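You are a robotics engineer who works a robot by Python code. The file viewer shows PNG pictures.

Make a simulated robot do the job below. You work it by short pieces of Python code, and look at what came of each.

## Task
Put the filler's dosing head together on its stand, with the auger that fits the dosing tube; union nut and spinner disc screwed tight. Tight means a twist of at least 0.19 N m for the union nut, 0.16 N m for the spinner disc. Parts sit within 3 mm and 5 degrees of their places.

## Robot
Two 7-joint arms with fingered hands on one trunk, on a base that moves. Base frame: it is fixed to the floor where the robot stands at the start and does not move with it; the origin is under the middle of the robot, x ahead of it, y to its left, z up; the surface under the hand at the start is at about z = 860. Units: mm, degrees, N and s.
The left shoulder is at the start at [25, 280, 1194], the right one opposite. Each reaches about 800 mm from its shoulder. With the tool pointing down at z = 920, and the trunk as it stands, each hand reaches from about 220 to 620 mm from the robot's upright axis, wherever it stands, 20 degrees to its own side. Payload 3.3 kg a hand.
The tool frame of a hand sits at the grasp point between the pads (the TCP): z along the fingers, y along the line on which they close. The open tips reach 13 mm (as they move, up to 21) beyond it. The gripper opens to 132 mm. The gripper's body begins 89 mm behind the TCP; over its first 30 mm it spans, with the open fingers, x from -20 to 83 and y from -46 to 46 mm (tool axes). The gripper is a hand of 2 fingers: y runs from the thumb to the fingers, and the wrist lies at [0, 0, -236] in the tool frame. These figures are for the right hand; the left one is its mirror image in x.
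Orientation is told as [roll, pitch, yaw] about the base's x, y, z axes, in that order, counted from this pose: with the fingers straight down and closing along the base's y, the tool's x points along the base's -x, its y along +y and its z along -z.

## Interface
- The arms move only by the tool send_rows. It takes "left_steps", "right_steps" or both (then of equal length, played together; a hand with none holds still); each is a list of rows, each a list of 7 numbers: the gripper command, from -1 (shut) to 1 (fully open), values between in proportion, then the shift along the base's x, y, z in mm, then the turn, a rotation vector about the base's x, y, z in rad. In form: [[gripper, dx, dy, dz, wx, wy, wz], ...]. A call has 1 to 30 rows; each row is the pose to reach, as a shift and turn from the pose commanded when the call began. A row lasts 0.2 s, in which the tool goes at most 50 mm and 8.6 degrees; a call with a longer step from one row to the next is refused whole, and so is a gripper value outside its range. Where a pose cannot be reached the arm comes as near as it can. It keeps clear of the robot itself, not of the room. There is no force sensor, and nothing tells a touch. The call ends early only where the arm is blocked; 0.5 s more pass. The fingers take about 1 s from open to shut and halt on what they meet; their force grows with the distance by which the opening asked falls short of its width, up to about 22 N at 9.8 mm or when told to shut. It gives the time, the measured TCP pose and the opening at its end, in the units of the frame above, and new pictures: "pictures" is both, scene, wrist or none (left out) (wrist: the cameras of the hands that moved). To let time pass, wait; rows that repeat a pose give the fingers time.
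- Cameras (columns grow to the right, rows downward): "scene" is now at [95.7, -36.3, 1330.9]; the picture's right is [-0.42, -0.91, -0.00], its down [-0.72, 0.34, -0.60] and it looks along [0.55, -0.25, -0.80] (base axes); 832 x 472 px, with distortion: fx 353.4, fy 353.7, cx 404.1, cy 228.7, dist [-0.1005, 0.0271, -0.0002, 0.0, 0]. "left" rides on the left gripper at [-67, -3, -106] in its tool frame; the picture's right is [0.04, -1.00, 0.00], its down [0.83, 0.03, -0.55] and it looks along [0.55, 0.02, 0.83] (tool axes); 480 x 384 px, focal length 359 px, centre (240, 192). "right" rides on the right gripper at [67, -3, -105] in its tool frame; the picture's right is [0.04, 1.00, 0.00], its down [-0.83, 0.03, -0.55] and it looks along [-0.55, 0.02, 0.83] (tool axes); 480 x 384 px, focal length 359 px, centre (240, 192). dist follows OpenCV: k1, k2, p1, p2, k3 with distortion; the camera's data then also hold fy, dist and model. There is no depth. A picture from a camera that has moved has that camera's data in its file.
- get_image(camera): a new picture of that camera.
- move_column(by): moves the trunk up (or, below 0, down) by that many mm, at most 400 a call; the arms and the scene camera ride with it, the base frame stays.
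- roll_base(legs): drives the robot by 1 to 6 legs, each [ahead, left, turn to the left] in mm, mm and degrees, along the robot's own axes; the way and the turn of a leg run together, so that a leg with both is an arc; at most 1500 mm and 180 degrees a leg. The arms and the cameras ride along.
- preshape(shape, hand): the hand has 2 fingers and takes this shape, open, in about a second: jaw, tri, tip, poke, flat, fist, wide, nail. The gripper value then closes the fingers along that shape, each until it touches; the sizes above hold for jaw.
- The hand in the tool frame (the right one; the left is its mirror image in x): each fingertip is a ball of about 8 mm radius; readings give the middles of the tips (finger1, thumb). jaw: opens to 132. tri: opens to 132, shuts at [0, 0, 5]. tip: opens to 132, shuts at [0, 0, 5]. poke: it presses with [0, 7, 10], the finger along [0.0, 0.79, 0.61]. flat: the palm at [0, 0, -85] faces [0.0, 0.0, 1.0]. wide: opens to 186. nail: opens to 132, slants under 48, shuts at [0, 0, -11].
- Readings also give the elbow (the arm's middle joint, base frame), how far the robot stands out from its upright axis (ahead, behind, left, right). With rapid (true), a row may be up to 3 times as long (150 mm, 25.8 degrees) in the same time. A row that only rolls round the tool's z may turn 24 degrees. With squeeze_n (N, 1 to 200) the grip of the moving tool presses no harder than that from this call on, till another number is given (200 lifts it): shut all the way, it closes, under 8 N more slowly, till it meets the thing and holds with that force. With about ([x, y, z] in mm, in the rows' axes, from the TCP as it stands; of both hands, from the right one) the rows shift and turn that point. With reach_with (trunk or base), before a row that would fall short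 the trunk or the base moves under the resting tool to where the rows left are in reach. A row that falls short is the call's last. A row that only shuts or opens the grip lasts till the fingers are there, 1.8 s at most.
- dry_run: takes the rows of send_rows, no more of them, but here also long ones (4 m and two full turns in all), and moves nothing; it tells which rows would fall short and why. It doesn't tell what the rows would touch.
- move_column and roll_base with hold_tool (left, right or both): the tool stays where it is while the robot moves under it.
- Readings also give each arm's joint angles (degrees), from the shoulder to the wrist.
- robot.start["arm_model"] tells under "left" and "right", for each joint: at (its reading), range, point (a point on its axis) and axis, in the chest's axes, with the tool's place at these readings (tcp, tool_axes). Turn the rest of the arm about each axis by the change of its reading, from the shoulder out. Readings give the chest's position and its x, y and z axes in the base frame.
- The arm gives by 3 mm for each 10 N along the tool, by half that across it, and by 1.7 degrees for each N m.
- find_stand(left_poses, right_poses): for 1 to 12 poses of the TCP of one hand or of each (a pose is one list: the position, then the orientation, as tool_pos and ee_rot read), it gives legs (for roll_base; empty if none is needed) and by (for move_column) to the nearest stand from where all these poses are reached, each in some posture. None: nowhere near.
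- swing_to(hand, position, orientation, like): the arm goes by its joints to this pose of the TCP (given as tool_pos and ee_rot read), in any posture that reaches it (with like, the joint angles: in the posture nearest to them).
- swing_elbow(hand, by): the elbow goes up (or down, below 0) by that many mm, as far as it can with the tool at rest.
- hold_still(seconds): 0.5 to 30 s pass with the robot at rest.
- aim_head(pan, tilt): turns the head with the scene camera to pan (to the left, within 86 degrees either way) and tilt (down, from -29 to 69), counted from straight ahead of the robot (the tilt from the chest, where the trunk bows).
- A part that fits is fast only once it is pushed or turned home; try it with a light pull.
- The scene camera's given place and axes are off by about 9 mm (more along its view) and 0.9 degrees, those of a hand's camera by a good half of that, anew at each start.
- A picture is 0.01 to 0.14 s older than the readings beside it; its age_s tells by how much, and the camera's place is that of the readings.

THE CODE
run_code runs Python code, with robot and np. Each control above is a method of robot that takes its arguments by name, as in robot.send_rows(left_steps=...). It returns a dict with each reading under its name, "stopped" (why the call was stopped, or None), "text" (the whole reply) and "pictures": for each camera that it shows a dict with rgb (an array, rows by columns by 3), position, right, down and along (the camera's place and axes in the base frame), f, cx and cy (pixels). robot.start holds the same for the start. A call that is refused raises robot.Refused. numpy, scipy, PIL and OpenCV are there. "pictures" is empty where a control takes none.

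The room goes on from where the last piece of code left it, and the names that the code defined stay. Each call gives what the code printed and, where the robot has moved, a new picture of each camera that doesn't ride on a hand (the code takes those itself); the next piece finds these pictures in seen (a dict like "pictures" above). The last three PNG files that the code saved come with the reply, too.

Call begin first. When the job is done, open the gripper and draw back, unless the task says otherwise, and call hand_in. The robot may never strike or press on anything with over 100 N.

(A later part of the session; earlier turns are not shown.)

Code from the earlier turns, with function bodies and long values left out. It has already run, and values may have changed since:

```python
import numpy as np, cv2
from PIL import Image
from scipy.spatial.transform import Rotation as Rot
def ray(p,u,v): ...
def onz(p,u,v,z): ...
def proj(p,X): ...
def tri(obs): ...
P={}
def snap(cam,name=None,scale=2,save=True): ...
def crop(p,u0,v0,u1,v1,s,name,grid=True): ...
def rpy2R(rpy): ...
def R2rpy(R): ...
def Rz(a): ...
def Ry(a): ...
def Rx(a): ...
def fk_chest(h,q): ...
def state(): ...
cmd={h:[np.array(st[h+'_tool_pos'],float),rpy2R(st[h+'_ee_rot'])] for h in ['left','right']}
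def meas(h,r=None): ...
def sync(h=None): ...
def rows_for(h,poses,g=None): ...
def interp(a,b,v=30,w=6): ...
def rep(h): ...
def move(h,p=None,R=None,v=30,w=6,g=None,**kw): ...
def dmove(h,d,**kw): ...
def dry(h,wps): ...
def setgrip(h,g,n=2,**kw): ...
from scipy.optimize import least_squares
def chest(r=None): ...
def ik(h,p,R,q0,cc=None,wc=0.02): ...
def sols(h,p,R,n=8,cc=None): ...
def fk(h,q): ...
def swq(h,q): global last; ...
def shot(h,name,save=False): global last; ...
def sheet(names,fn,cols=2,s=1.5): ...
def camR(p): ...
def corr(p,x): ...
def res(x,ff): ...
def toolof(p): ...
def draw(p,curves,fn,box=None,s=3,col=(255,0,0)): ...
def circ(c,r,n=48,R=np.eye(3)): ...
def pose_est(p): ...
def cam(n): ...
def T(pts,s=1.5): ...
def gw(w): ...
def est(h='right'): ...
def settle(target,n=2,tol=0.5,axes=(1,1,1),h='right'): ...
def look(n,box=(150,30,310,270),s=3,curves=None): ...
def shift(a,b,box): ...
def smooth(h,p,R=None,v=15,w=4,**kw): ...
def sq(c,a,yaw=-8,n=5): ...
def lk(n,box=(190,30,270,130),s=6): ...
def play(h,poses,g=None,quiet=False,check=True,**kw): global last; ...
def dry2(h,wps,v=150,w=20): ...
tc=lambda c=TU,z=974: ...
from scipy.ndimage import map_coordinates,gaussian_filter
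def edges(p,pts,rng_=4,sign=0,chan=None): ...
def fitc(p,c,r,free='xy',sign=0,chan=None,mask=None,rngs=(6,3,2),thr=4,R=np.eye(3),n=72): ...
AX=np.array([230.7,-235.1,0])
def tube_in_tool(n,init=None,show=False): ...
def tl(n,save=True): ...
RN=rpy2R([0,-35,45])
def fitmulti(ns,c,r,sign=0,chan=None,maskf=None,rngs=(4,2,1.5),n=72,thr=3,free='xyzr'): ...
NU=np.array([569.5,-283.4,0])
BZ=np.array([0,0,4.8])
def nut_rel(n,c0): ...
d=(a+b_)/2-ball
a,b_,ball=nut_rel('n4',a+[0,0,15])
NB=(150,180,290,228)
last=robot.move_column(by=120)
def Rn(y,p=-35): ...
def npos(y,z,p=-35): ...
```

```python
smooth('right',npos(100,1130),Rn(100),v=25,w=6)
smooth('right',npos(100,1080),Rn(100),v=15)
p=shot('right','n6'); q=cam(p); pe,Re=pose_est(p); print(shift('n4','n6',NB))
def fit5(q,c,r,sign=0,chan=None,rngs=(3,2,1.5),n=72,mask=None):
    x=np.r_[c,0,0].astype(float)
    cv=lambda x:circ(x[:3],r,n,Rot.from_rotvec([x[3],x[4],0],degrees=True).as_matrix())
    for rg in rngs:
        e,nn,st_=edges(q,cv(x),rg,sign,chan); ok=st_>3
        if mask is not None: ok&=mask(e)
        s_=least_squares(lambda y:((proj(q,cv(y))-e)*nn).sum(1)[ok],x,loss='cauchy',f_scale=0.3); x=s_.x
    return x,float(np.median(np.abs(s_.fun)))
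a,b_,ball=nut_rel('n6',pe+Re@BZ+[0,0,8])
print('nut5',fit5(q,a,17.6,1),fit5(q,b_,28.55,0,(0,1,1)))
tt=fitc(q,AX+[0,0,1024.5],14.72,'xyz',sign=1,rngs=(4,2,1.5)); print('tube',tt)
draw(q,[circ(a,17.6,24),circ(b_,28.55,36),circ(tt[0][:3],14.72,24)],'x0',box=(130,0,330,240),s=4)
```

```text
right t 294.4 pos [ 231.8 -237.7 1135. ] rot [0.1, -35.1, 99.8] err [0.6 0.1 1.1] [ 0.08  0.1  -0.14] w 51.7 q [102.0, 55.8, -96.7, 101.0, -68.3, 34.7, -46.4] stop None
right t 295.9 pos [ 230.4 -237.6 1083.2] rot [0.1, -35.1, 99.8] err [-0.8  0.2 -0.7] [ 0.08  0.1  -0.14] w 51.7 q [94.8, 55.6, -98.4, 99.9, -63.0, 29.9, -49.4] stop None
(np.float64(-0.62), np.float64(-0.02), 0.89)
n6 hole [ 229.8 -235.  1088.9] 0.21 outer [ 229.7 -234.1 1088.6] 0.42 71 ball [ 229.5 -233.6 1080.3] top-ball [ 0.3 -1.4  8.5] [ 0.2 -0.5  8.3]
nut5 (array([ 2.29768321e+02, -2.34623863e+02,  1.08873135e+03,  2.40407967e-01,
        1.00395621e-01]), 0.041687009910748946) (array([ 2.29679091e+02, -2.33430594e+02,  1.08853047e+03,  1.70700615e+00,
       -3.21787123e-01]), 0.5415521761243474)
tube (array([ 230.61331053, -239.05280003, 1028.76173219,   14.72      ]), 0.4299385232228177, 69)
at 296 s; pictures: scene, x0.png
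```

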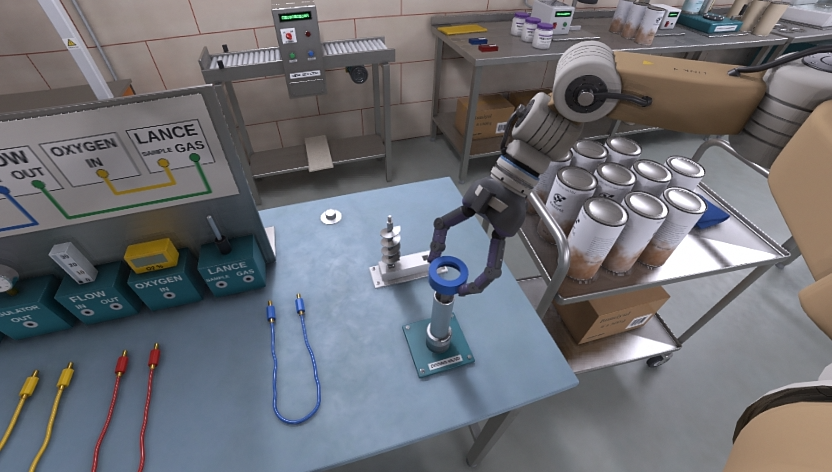

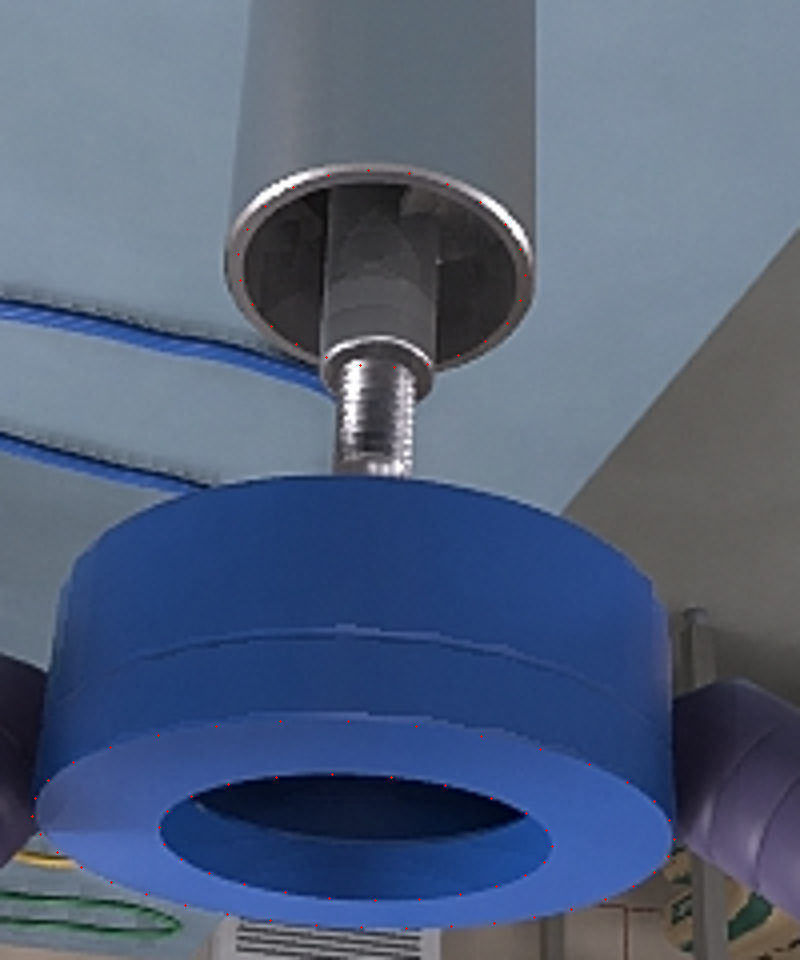

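```python
def tube_xy(n):
    q=cam(n)
    t1=fitc(q,AX+[0,0,1024.5],14.9,'xyr',sign=1,rngs=(3,2,1.5)); 
    return t1
t1=tube_xy('n6'); print(t1)
NT=Re.T@(np.array([229.75,-234.5,1088.7])-pe); print('nut top centre in tool',NT)
dmove('right',(0.6,-0.4,-22),v=6)
p=shot('right','n7'); pe,Re=pose_est(p); t1=tube_xy('n7'); print(t1,'nut',(pe+Re@NT).round(1))
draw(cam(p),[circ(t1[0][:3],t1[0][3],24)],'x0',box=(130,0,330,240),s=4)
s_=snap('scene',save=False); crop(s_,400,250,490,360,8,'x1')
```

```text
(array([ 229.98978132, -234.09461143, 1024.5       ,   15.33874663]), 0.5281370054682231, 69)
nut top centre in tool [-4.06221    -0.06095229 -2.58402926]
right t 297.5 pos [ 232.5 -238.  1063.9] rot [0.0, -35.0, 99.9] err [0.7 0.2 2. ] [-0.  -0.  -0.1] w 51.7 q [92.1, 55.0, -99.2, 98.6, -61.0, 28.5, -51.0] stop None
(array([ 230.79701048, -234.78367789, 1024.5       ,   15.42494143]), 0.5239232506072188, 53) nut [ 231.8 -235.4 1068.8]
at 298 s; pictures: scene, x0.png, x1.png
```

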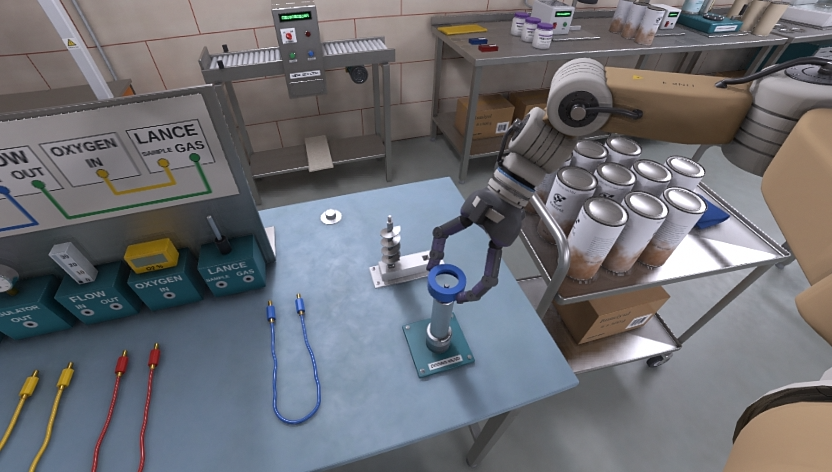

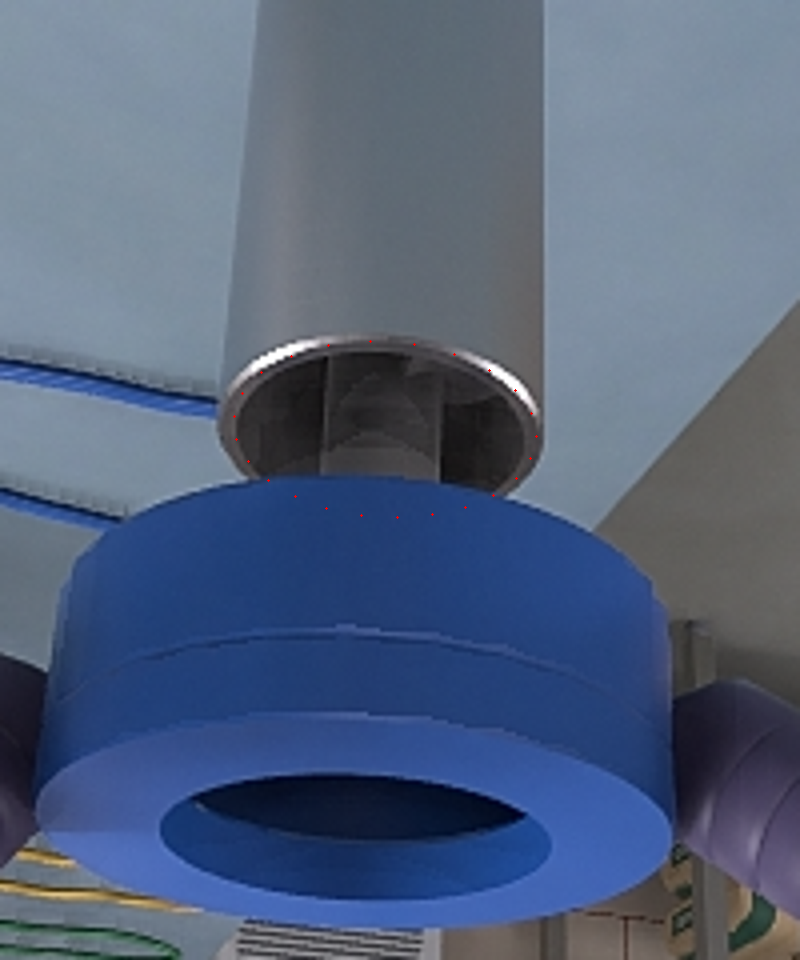

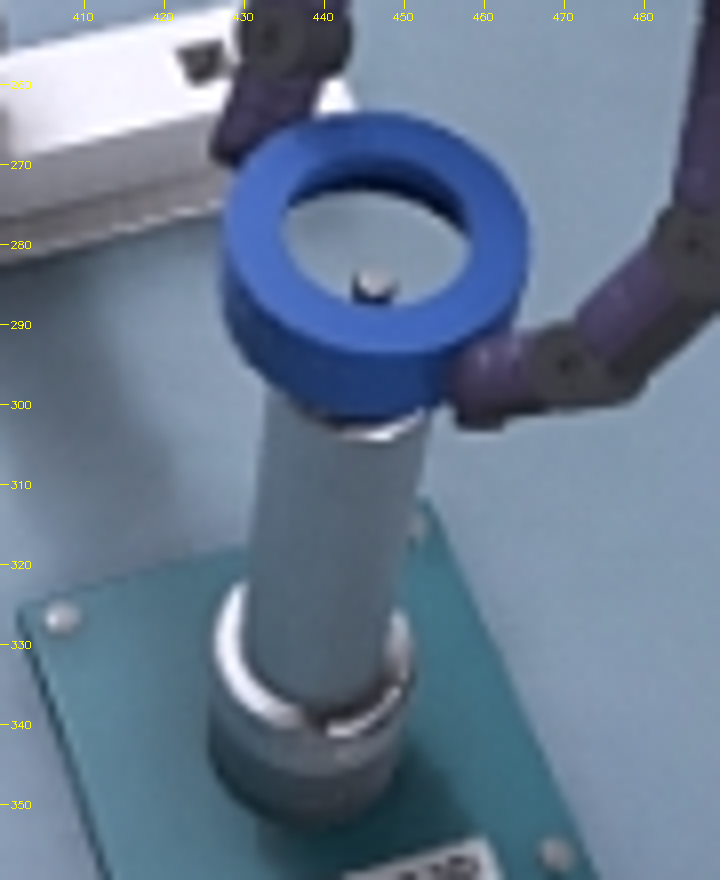

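```python
NB1=(150,184,185,215); NB2=(255,186,292,222); NB3=(185,112,260,128)
def nl(n,box=(130,60,330,260),s=3):
    p=shot('right',n); pe,Re=pose_est(p); q=cam(p)
    x,e=fit5(q,pe+Re@NT,17.6,0,(-1,0,1),rngs=(2.5,1.5,1.5))
    print(n,last['time_s'],'nut',(pe+Re@NT).round(1),'zerr',round(pe[2]-cmd['right'][0][2],1),'w',last['right_gripper_width'],'sh',[tuple(map(float,shift('n7',n,b))) for b in (NB1,NB2,NB3)])
    return draw(q,[],None,box,s)
dmove('right',(-0.7,0.4,-20),v=5,quiet=True); a=nl('n8')
dmove('right',(0,0,-14),v=4,quiet=True); b=nl('n9')
Image.fromarray(np.hstack([a,b])).save('x0.png')
s_=snap('scene',save=False); crop(s_,415,265,475,325,12,'x1')
```

```text
n8 299.9 nut [ 230.6 -234.3 1047.5] zerr 1.1 w 51.7 sh [(0.01, 0.02, 1.0), (0.0, 0.01, 1.0), (-12.0, 12.0, 0.28)]
n9 301.5 nut [ 231.2 -235.5 1032.6] zerr 0.3 w 51.7 sh [(0.01, 0.05, 0.99), (0.06, 0.02, 0.98), (-10.74, -9.14, 0.31)]
at 302 s; pictures: scene, x0.png, x1.png
```

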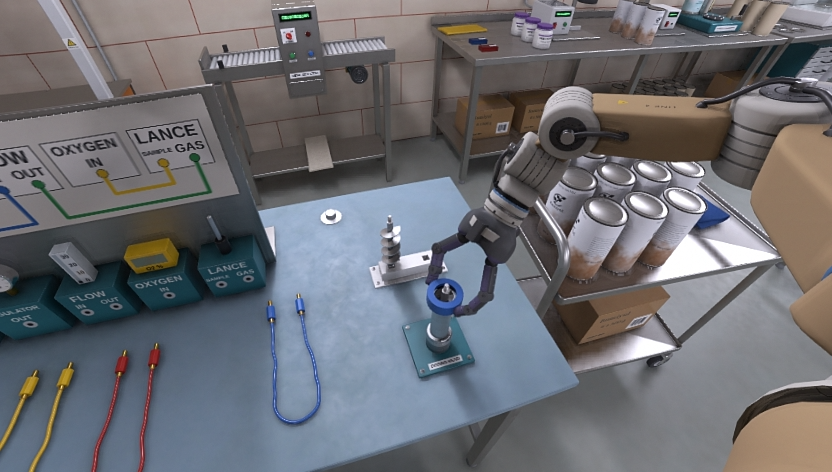

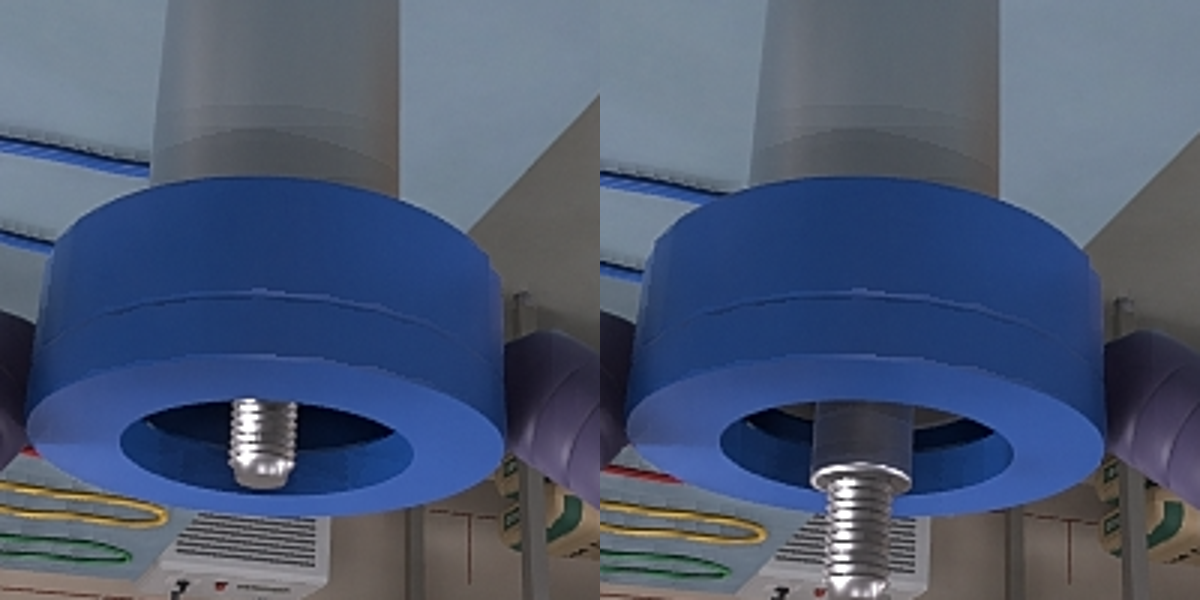

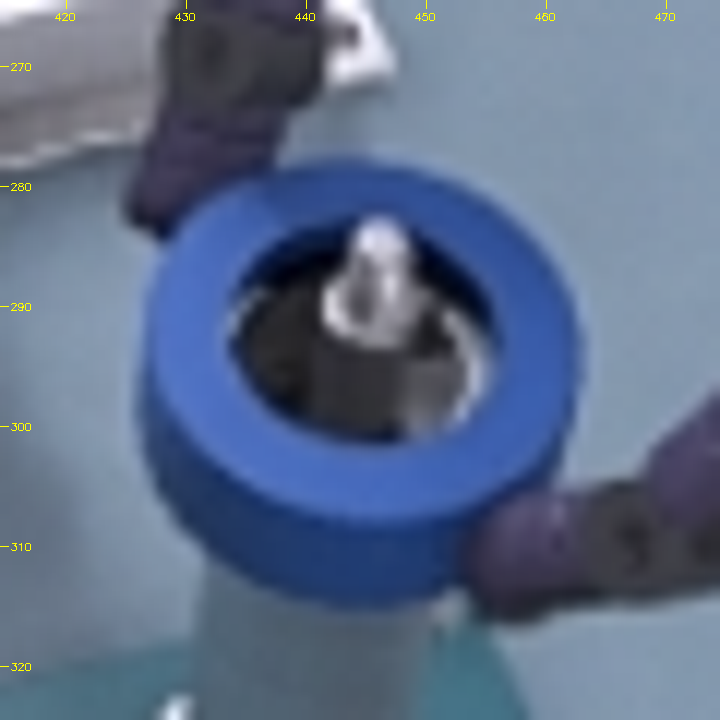

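```python
NB3=(205,185,240,196)
def nl(n,box=(130,60,330,260),s=3):
    p=shot('right',n); pe,Re=pose_est(p); q=cam(p)
    sh=[tuple(map(float,shift('n7',n,b))) for b in (NB1,NB2)]
    g=gaussian_filter(p['rgb'].astype(float)@[-1,0,1],0.7)[90:160,215:228].mean(1); e=90+np.argmax(np.diff(g))+.5
    print(n,last['time_s'],'nut',(pe+Re@NT).round(1),'zerr',round(pe[2]-cmd['right'][0][2],1),'w',last['right_gripper_width'],'sh',sh,'edge',e)
    return draw(q,[],None,box,s),sh,e
ims=[]
for i in range(7):
    dmove('right',(0,0,-2),v=1,quiet=True); a,sh,e=nl('n10'); ims.append(a)
    if abs(e-118.5)>2.5 or max(abs(sh[0][1]),abs(sh[1][1]))>1: break
Image.fromarray(np.hstack([ims[0],ims[-1]])).save('x0.png')
s_=snap('scene',save=False); crop(s_,415,265,475,325,12,'x1')
```

```text
n10 302.9 nut [ 230.  -235.2 1030.9] zerr 0.6 w 51.7 sh [(-0.1, 0.18, 0.93), (0.12, 0.08, 0.96)] edge 118.5
n10 304.0 nut [ 230.  -233.8 1030.2] zerr 1.8 w 51.7 sh [(-0.03, 0.11, 0.91), (0.2, 0.19, 0.86)] edge 118.5
n10 305.2 nut [ 230.6 -235.4 1026.9] zerr 0.5 w 51.7 sh [(0.03, 0.3, 0.8), (-0.15, 0.13, 0.77)] edge 118.5
n10 306.4 nut [ 230.6 -235.3 1025.8] zerr 1.4 w 51.7 sh [(7.39, -0.84, 0.69), (5.32, 2.79, 0.65)] edge 118.5
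at 306 s; pictures: scene, x0.png, x1.png
```

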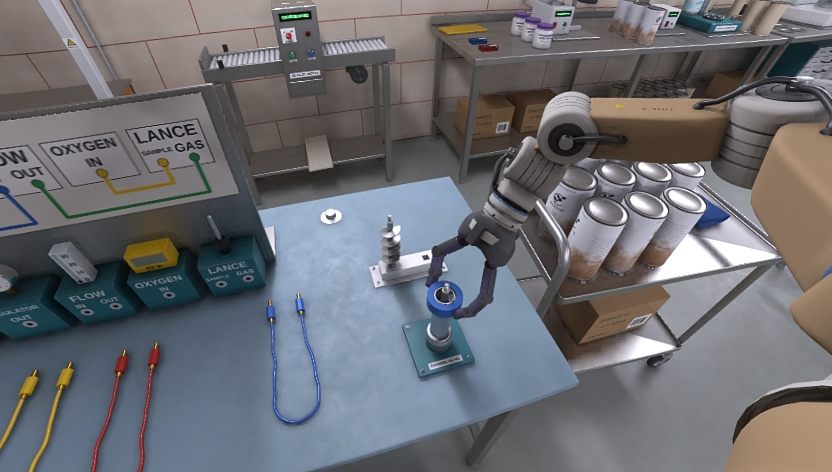

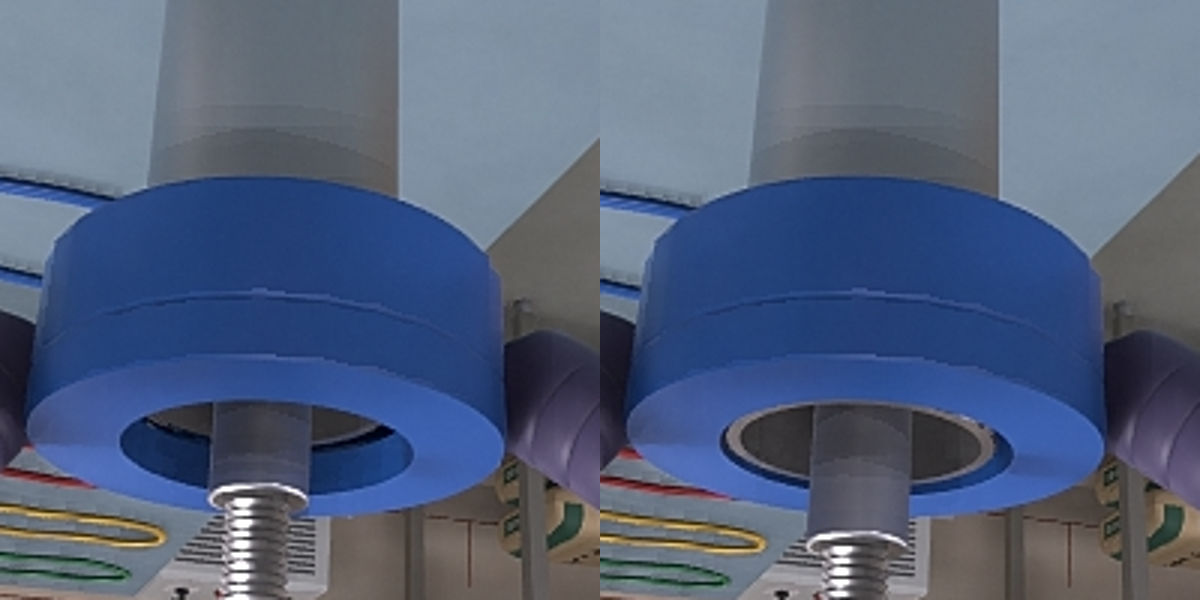

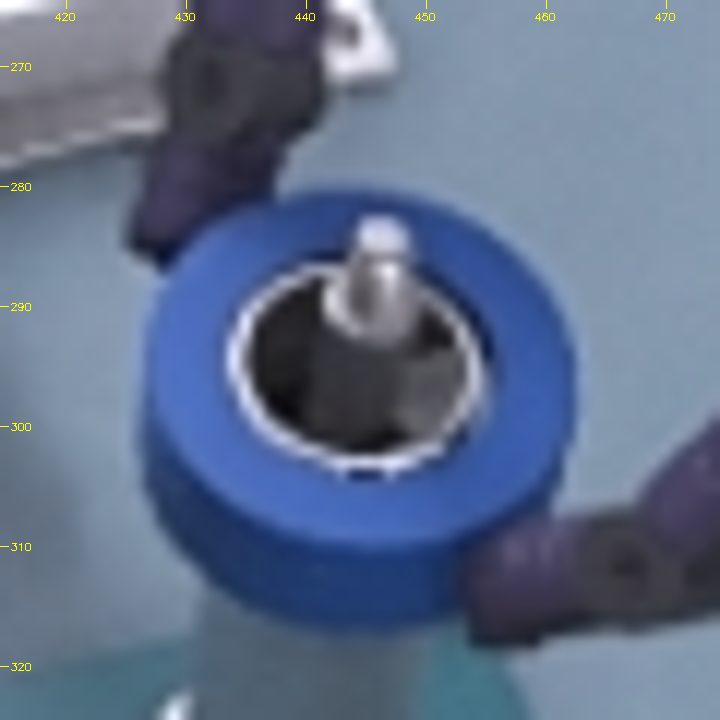

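```python
NB1=(134,186,162,215); NB2=(275,188,300,222)
ims=[]
dmove('right',(0.5,0.2,-6),v=2,quiet=True); a,sh,e=nl('n10')
for dz in [-20,-20,-20,-15,-5]:
    if abs(e-118.5)>2.5: break
    dmove('right',(0,0,dz),v=5,quiet=True); a,sh,e=nl('n11',box=(130,40,330,260)); ims.append(a)
Image.fromarray(np.hstack(ims[-3:])).save('x0.png')
s_=snap('scene',save=False); crop(s_,395,260,515,380,7,'x1')
```

```text
n10 308.2 nut [ 230.6 -234.9 1019.9] zerr 1.5 w 51.7 sh [(-0.83, 0.36, 0.89), (-0.73, -0.12, 0.9)] edge 118.5
n11 309.7 nut [ 230.1 -234.   999.6] zerr 1.2 w 51.7 sh [(-0.62, 0.31, 0.93), (2.85, 1.23, 0.62)] edge 118.5
n11 311.4 nut [ 230.3 -234.4  979.4] zerr 1.0 w 51.7 sh [(-0.63, 0.35, 0.93), (5.81, 5.34, 0.64)] edge 118.5
n11 313.0 nut [ 230.2 -235.7  959.8] zerr 1.4 w 51.7 sh [(-0.58, 0.47, 0.92), (3.5, 2.55, 0.65)] edge 118.5
n11 314.4 nut [ 231.3 -234.8  944. ] zerr 0.6 w 51.7 sh [(-0.67, 0.34, 0.9), (5.67, 4.82, 0.65)] edge 118.5
n11 315.7 nut [ 230.6 -235.1  938.7] zerr 0.4 w 51.7 sh [(-0.65, 0.24, 0.89), (5.89, 4.94, 0.58)] edge 118.5
at 316 s; pictures: scene, x0.png, x1.png
```

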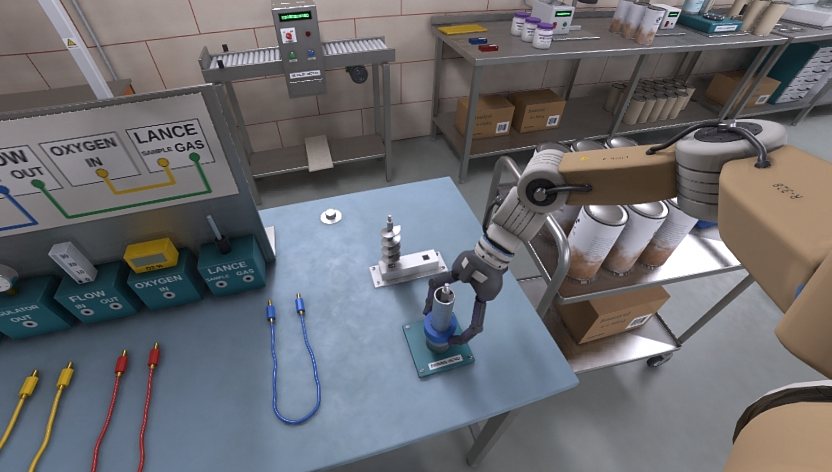

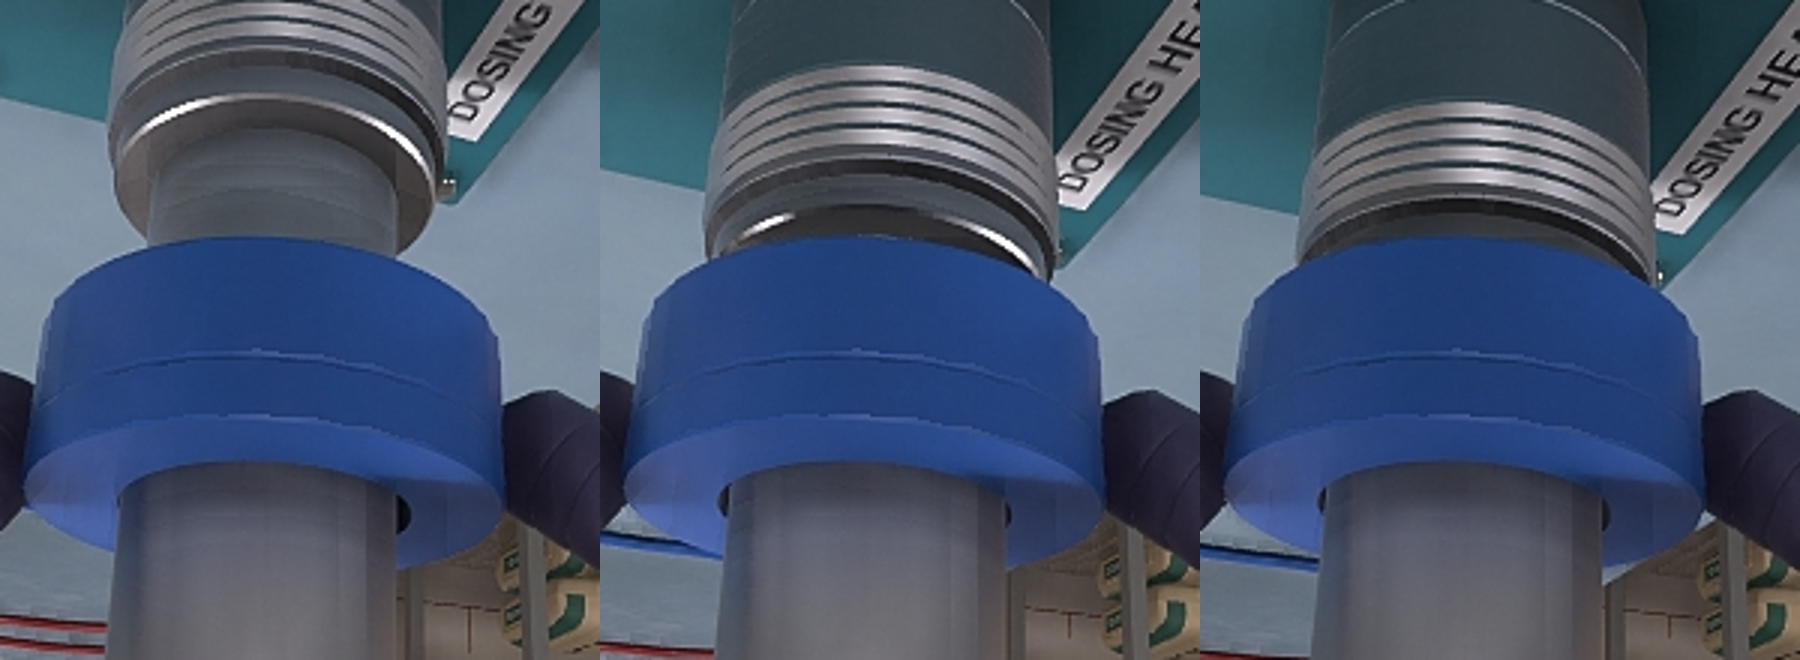

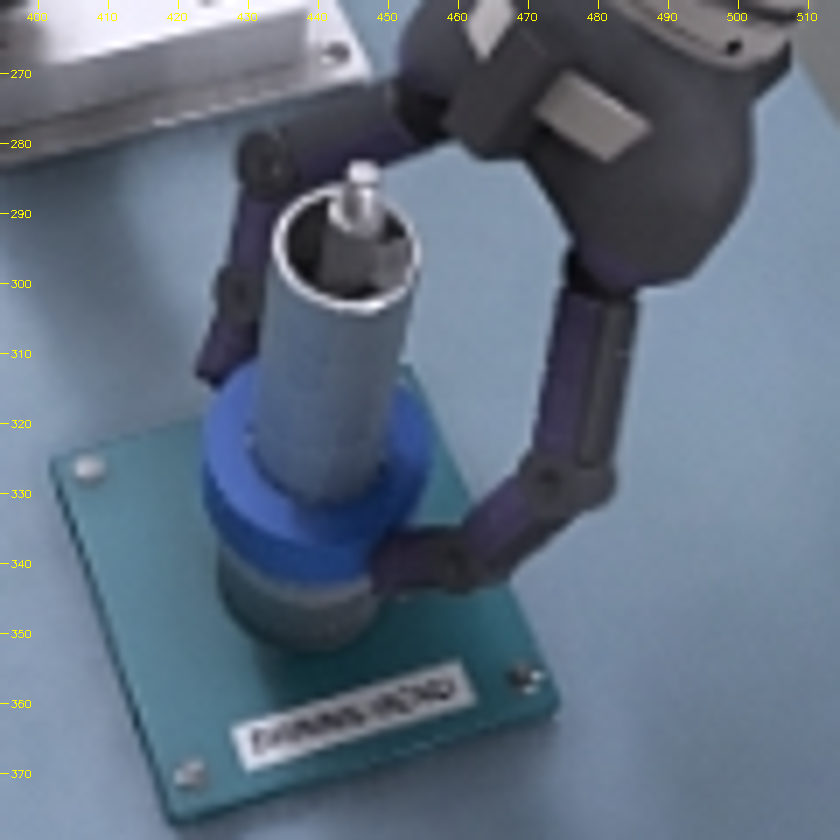

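```python
NC=cmd['right'][0]+cmd['right'][1]@NT; print('cmd centre',NC)
yaw_now=100
def npose(y,z): return (np.array([NC[0],NC[1],z])-Rn(y)@NT,Rn(y))
def turn(y1,z1,step=6,**kw):
    global yaw_now
    z0=(cmd['right'][0]+cmd['right'][1]@NT)[2]; n=int(np.ceil(abs(y1-yaw_now)/step))
    r=play('right',[npose(yaw_now+(y1-yaw_now)*k/n,z0+(z1-z0)*k/n) for k in range(1,n+1)],**kw); yaw_now=y1; return r
def ring_v(p):
    # row of the thread's lower border and of the nut's lower edge, in the middle columns
    im=p['rgb'].astype(float); g=gaussian_filter(im@[-1,0,1],0.7)[80:160,215:228].mean(1); d=np.diff(g); k=np.argmax(d); e=80+k+.5+0.5*(d[k-1]-d[k+1])/(d[k-1]-2*d[k]+d[k+1])
    return e
def nl(n,box=(130,20,330,240),s=3):
    p=shot('right',n); pe,Re=pose_est(p); q=cam(p); e=ring_v(p)
    print(n,last['time_s'],'nut',(pe+Re@NT).round(1),'cmdz',round((cmd['right'][0]+cmd['right'][1]@NT)[2],1),'yaw',round(R2rpy(Re)[2],2),'w',last['right_gripper_width'],'edge %.2f'%e)
    return draw(q,[],None,box,s)
turn(135,NC[2],step=5); ims=[nl('m0')]
prev='m0'
for i in range(5):
    dmove('right',(0,0,-2),v=1,quiet=True); ims.append(nl('m%d'%(i+1))); print('   boss shift',tuple(map(float,shift(prev,'m%d'%(i+1),(200,30,250,85))))); prev='m%d'%(i+1)
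Image.fromarray(np.vstack([np.hstack(ims[:3]),np.hstack(ims[3:])])).save('x0.png')
```

```text
cmd centre [ 231.31765326 -235.78336273  938.3786306 ]
right t 318.2 pos [ 231.8 -235.8  934.2] rot [0.1, -35.1, 135.0] err [-0.8  1.3  0.3] [0.01 0.13 0.06] w 51.7 q [85.2, 22.4, -129.0, 56.7, -54.8, 51.8, -95.0] stop None
m0 318.7 nut [ 230.5 -233.9  939.2] cmdz 938.4 yaw 134.97 w 51.7 edge 118.37
m1 319.9 nut [ 230.3 -233.2  936.8] cmdz 936.4 yaw 134.93 w 51.7 edge 118.43
   boss shift (-2.73, 4.98, 0.93)
m2 321.1 nut [ 230.8 -233.7  935.7] cmdz 934.4 yaw 134.95 w 51.7 edge 118.33
   boss shift (-1.22, 4.97, 0.97)
m3 322.4 nut [ 229.1 -234.2  934. ] cmdz 932.4 yaw 134.9 w 51.7 edge 118.56
   boss shift (-1.79, 2.2, 0.92)
m4 323.6 nut [ 230.3 -236.1  930.3] cmdz 930.4 yaw 134.93 w 51.9 edge 118.38
   boss shift (-0.28, 9.06, 0.95)
m5 324.6 nut [ 230.2 -235.9  929.9] cmdz 928.4 yaw 134.94 w 52.2 edge 119.44
   boss shift (0.28, 0.87, 0.93)
at 325 s; pictures: scene, x0.png
```

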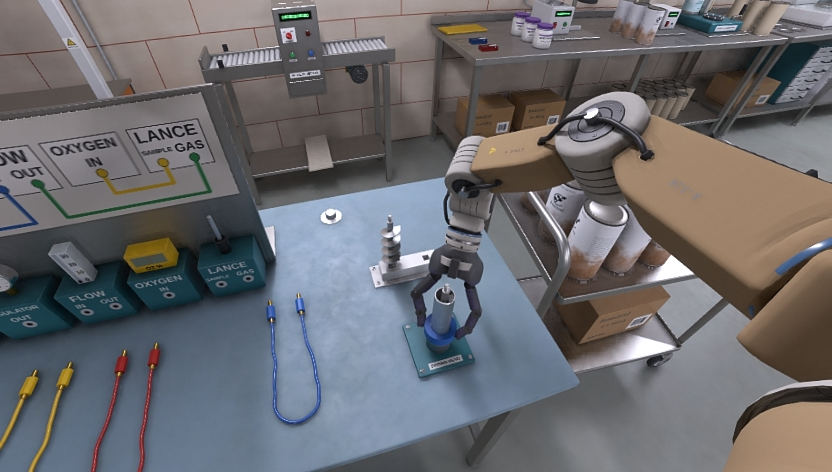

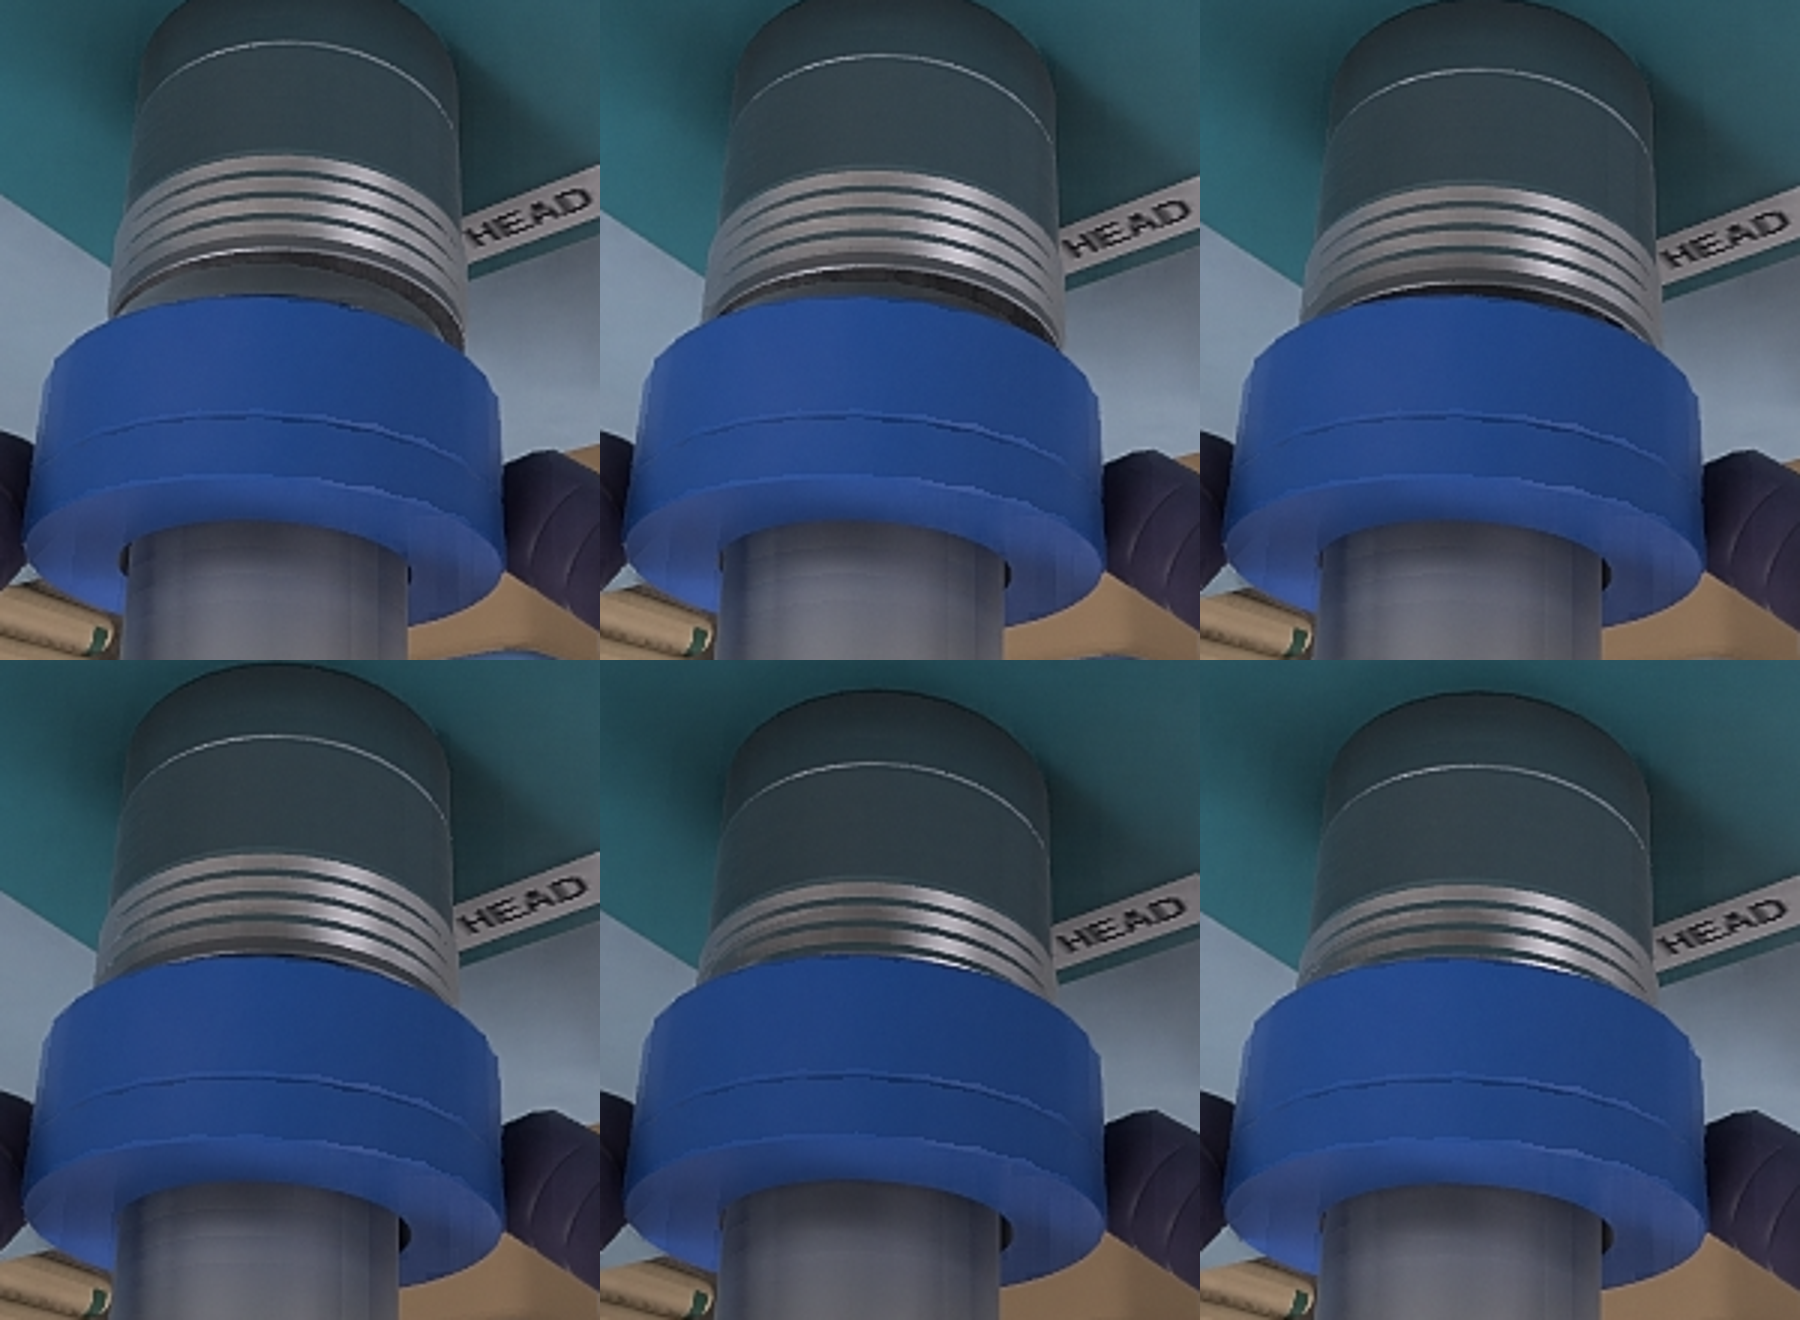

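```python
def gap(n):
    p=P[n]; im=p['rgb'].astype(float); e=ring_v(p)
    g=im.mean(2)[5:int(e)-30,216:228].mean(1); hp=g-gaussian_filter(g,2)
    # the thin bright line: first strong ridge from the top
    ks=[k for k in range(2,len(hp)-2) if hp[k]>4 and hp[k]>=hp[k-1] and hp[k]>=hp[k+1]]
    if not ks: return None
    k=ks[0]; v=5+k+0.5*(hp[k-1]-hp[k+1])/(hp[k-1]-2*hp[k]+hp[k+1])
    q=cam(p); pe,Re=pose_est(p); c=pe+Re@NT
    def zcyl(v,r):
        o,d=ray(q,222,v); oc=(o-c)[:2]; A_=d[:2]@d[:2]; B=oc@d[:2]; t=(-B-np.sqrt(B*B-A_*(oc@oc-r*r)))/A_; return o[2]+t*d[2]
    return round(v,2),round(e,2),round(zcyl(v,23),1),round(zcyl(e,28.55)-zcyl(v,23),2)
for n in ['m2','m4','m5']: print(n,gap(n))
ims=[]
zc=(cmd['right'][0]+cmd['right'][1]@NT)[2]
for i,y in enumerate([95,55,15]):
    zc-=0.3; turn(y,zc,step=5,quiet=True); ims.append(nl('m1%d'%i)); print('   gap',gap('m1%d'%i),last['right_joint angles'])
Image.fromarray(np.hstack(ims)).save('x0.png')
```

```text
m2 (np.float64(17.62), np.float64(118.33), np.float64(867.5), np.float64(47.44))
m4 (np.float64(28.34), np.float64(118.38), np.float64(867.4), np.float64(42.29))
m5 (np.float64(28.84), np.float64(119.44), np.float64(867.1), np.float64(42.41))
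m10 327.0 nut [ 231.3 -235.3  930.5] cmdz 928.1 yaw 94.91 w 52.4 edge 119.47
   gap (np.float64(29.58), np.float64(119.47), np.float64(868.2), np.float64(41.96)) [72.4, 50.4, -102.4, 86.9, -45.2, 20.4, -58.0]
m11 329.5 nut [ 230.4 -235.7  929.7] cmdz 927.8 yaw 55.1 w 52.4 edge 119.36
   gap (np.float64(33.21), np.float64(119.36), np.float64(869.2), np.float64(40.06)) [59.3, 62.6, -96.0, 111.9, -26.8, -14.2, -23.7]
m12 331.9 nut [ 229.9 -235.5  929.8] cmdz 927.5 yaw 15.21 w 52.4 edge 120.21
   gap (np.float64(35.25), np.float64(120.21), np.float64(870.3), np.float64(39.41)) [52.9, 55.2, -95.5, 124.0, -24.3, -56.6, 13.4]
at 332 s; pictures: scene, x0.png
```

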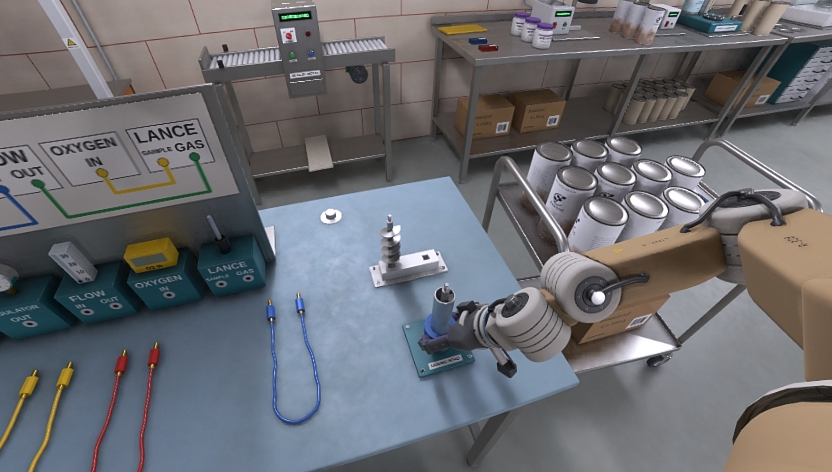

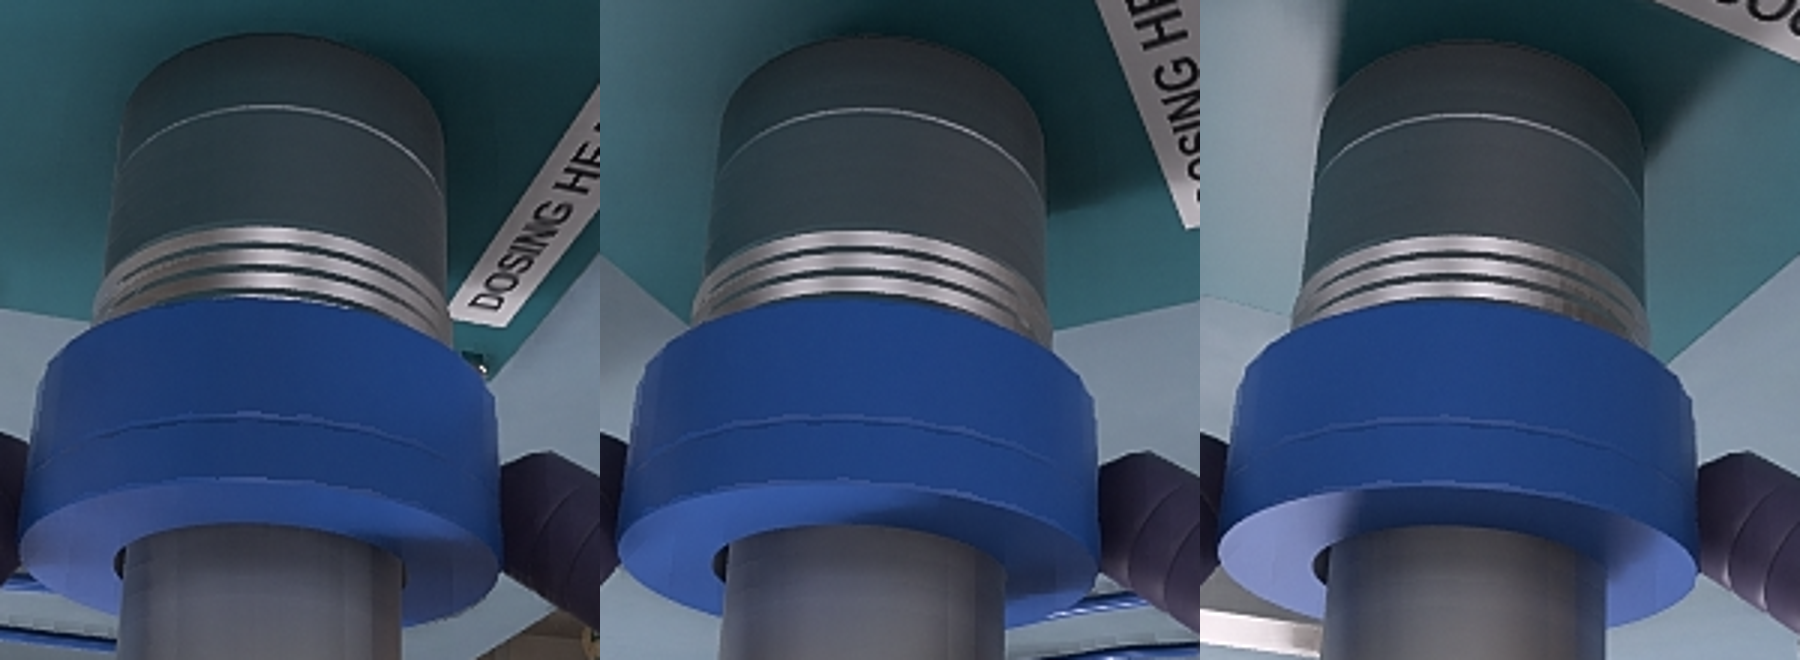

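```python
def gap(n):
    p=P[n]; im=p['rgb'].astype(float); e=ring_v(p)
    g=im.mean(2)[40:int(e)-25,216:228].mean(1); hp=g-gaussian_filter(g,2)
    g2=np.minimum(g-np.roll(g,3),g-np.roll(g,-3)); g2[:3]=0; g2[-3:]=0
    ks=[k for k in range(3,len(hp)-3) if g2[k]>8 and hp[k]>=hp[k-1] and hp[k]>=hp[k+1]]
    if not ks: return None
    k=ks[0]; v=40+k+0.5*(hp[k-1]-hp[k+1])/(hp[k-1]-2*hp[k]+hp[k+1])
    q=cam(p); pe,Re=pose_est(p); c=pe+Re@NT
    def zcyl(v,r):
        o,d=ray(q,222,v); oc=(o-c)[:2]; A_=d[:2]@d[:2]; B=oc@d[:2]; t=(-B-np.sqrt(B*B-A_*(oc@oc-r*r)))/A_; return o[2]+t*d[2]
    return tuple(float(round(x,2)) for x in (v,e,zcyl(v,23),zcyl(e,28.55)-zcyl(v,23)))
for n in ['m2','m4','m5','m10','m11','m12']: print(n,gap(n))
ims=[]
setgrip('right',gw(74),n=3,quiet=True); ims.append(nl('m20')); print('   gap',gap('m20'))
zc=928.3; NC[:2]=[231.0,-235.6]
turn(135,zc,step=7.5,quiet=True); ims.append(nl('m21')); print('   gap',gap('m21'))
setgrip('right',-1,n=3,quiet=True,squeeze_n=12); ims.append(nl('m22')); print('   gap',gap('m22'))
for i,y in enumerate([95,55,15]):
    zc-=0.55; turn(y,zc,step=5,quiet=True); ims.append(nl('m2%d'%(i+3))); print('   gap',gap('m2%d'%(i+3)))
Image.fromarray(np.vstack([np.hstack(ims[:3]),np.hstack(ims[3:])])).save('x0.png')
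```

```text
m2 (42.96, 118.33, 879.64, 35.31)
m4 (54.02, 118.38, 879.32, 30.32)
m5 (54.98, 119.44, 879.3, 30.26)
m10 (55.1, 119.47, 880.05, 30.15)
m11 (56.12, 119.36, 879.73, 29.55)
m12 (58.01, 120.21, 880.69, 29.03)
m20 334.5 nut [ 230.5 -236.   929.2] cmdz 927.5 yaw 15.13 w 73.4 edge 119.83
   gap (57.4, 119.83, 879.79, 29.22)
m21 339.2 nut [ 229.5 -232.8  929.6] cmdz 928.3 yaw 134.82 w 73.5 edge 117.50
   gap (55.03, 117.5, 879.11, 29.4)
m22 341.3 nut [ 229.2 -232.9  929.4] cmdz 928.3 yaw 134.82 w 52.6 edge 117.90
   gap (55.14, 117.9, 878.99, 29.49)
m23 343.8 nut [ 230.  -234.4  928.5] cmdz 927.8 yaw 94.93 w 52.3 edge 117.62
   gap (55.95, 117.62, 878.37, 29.2)
m24 346.2 nut [ 231.4 -234.7  928.7] cmdz 927.2 yaw 54.71 w 52.4 edge 118.82
   gap (57.04, 118.82, 879.11, 28.95)
m25 348.7 nut [ 231.3 -235.9  929.3] cmdz 926.6 yaw 14.48 w 52.2 edge 118.33
   gap (57.93, 118.33, 880.13, 28.4)
at 349 s; pictures: scene, x0.png
```

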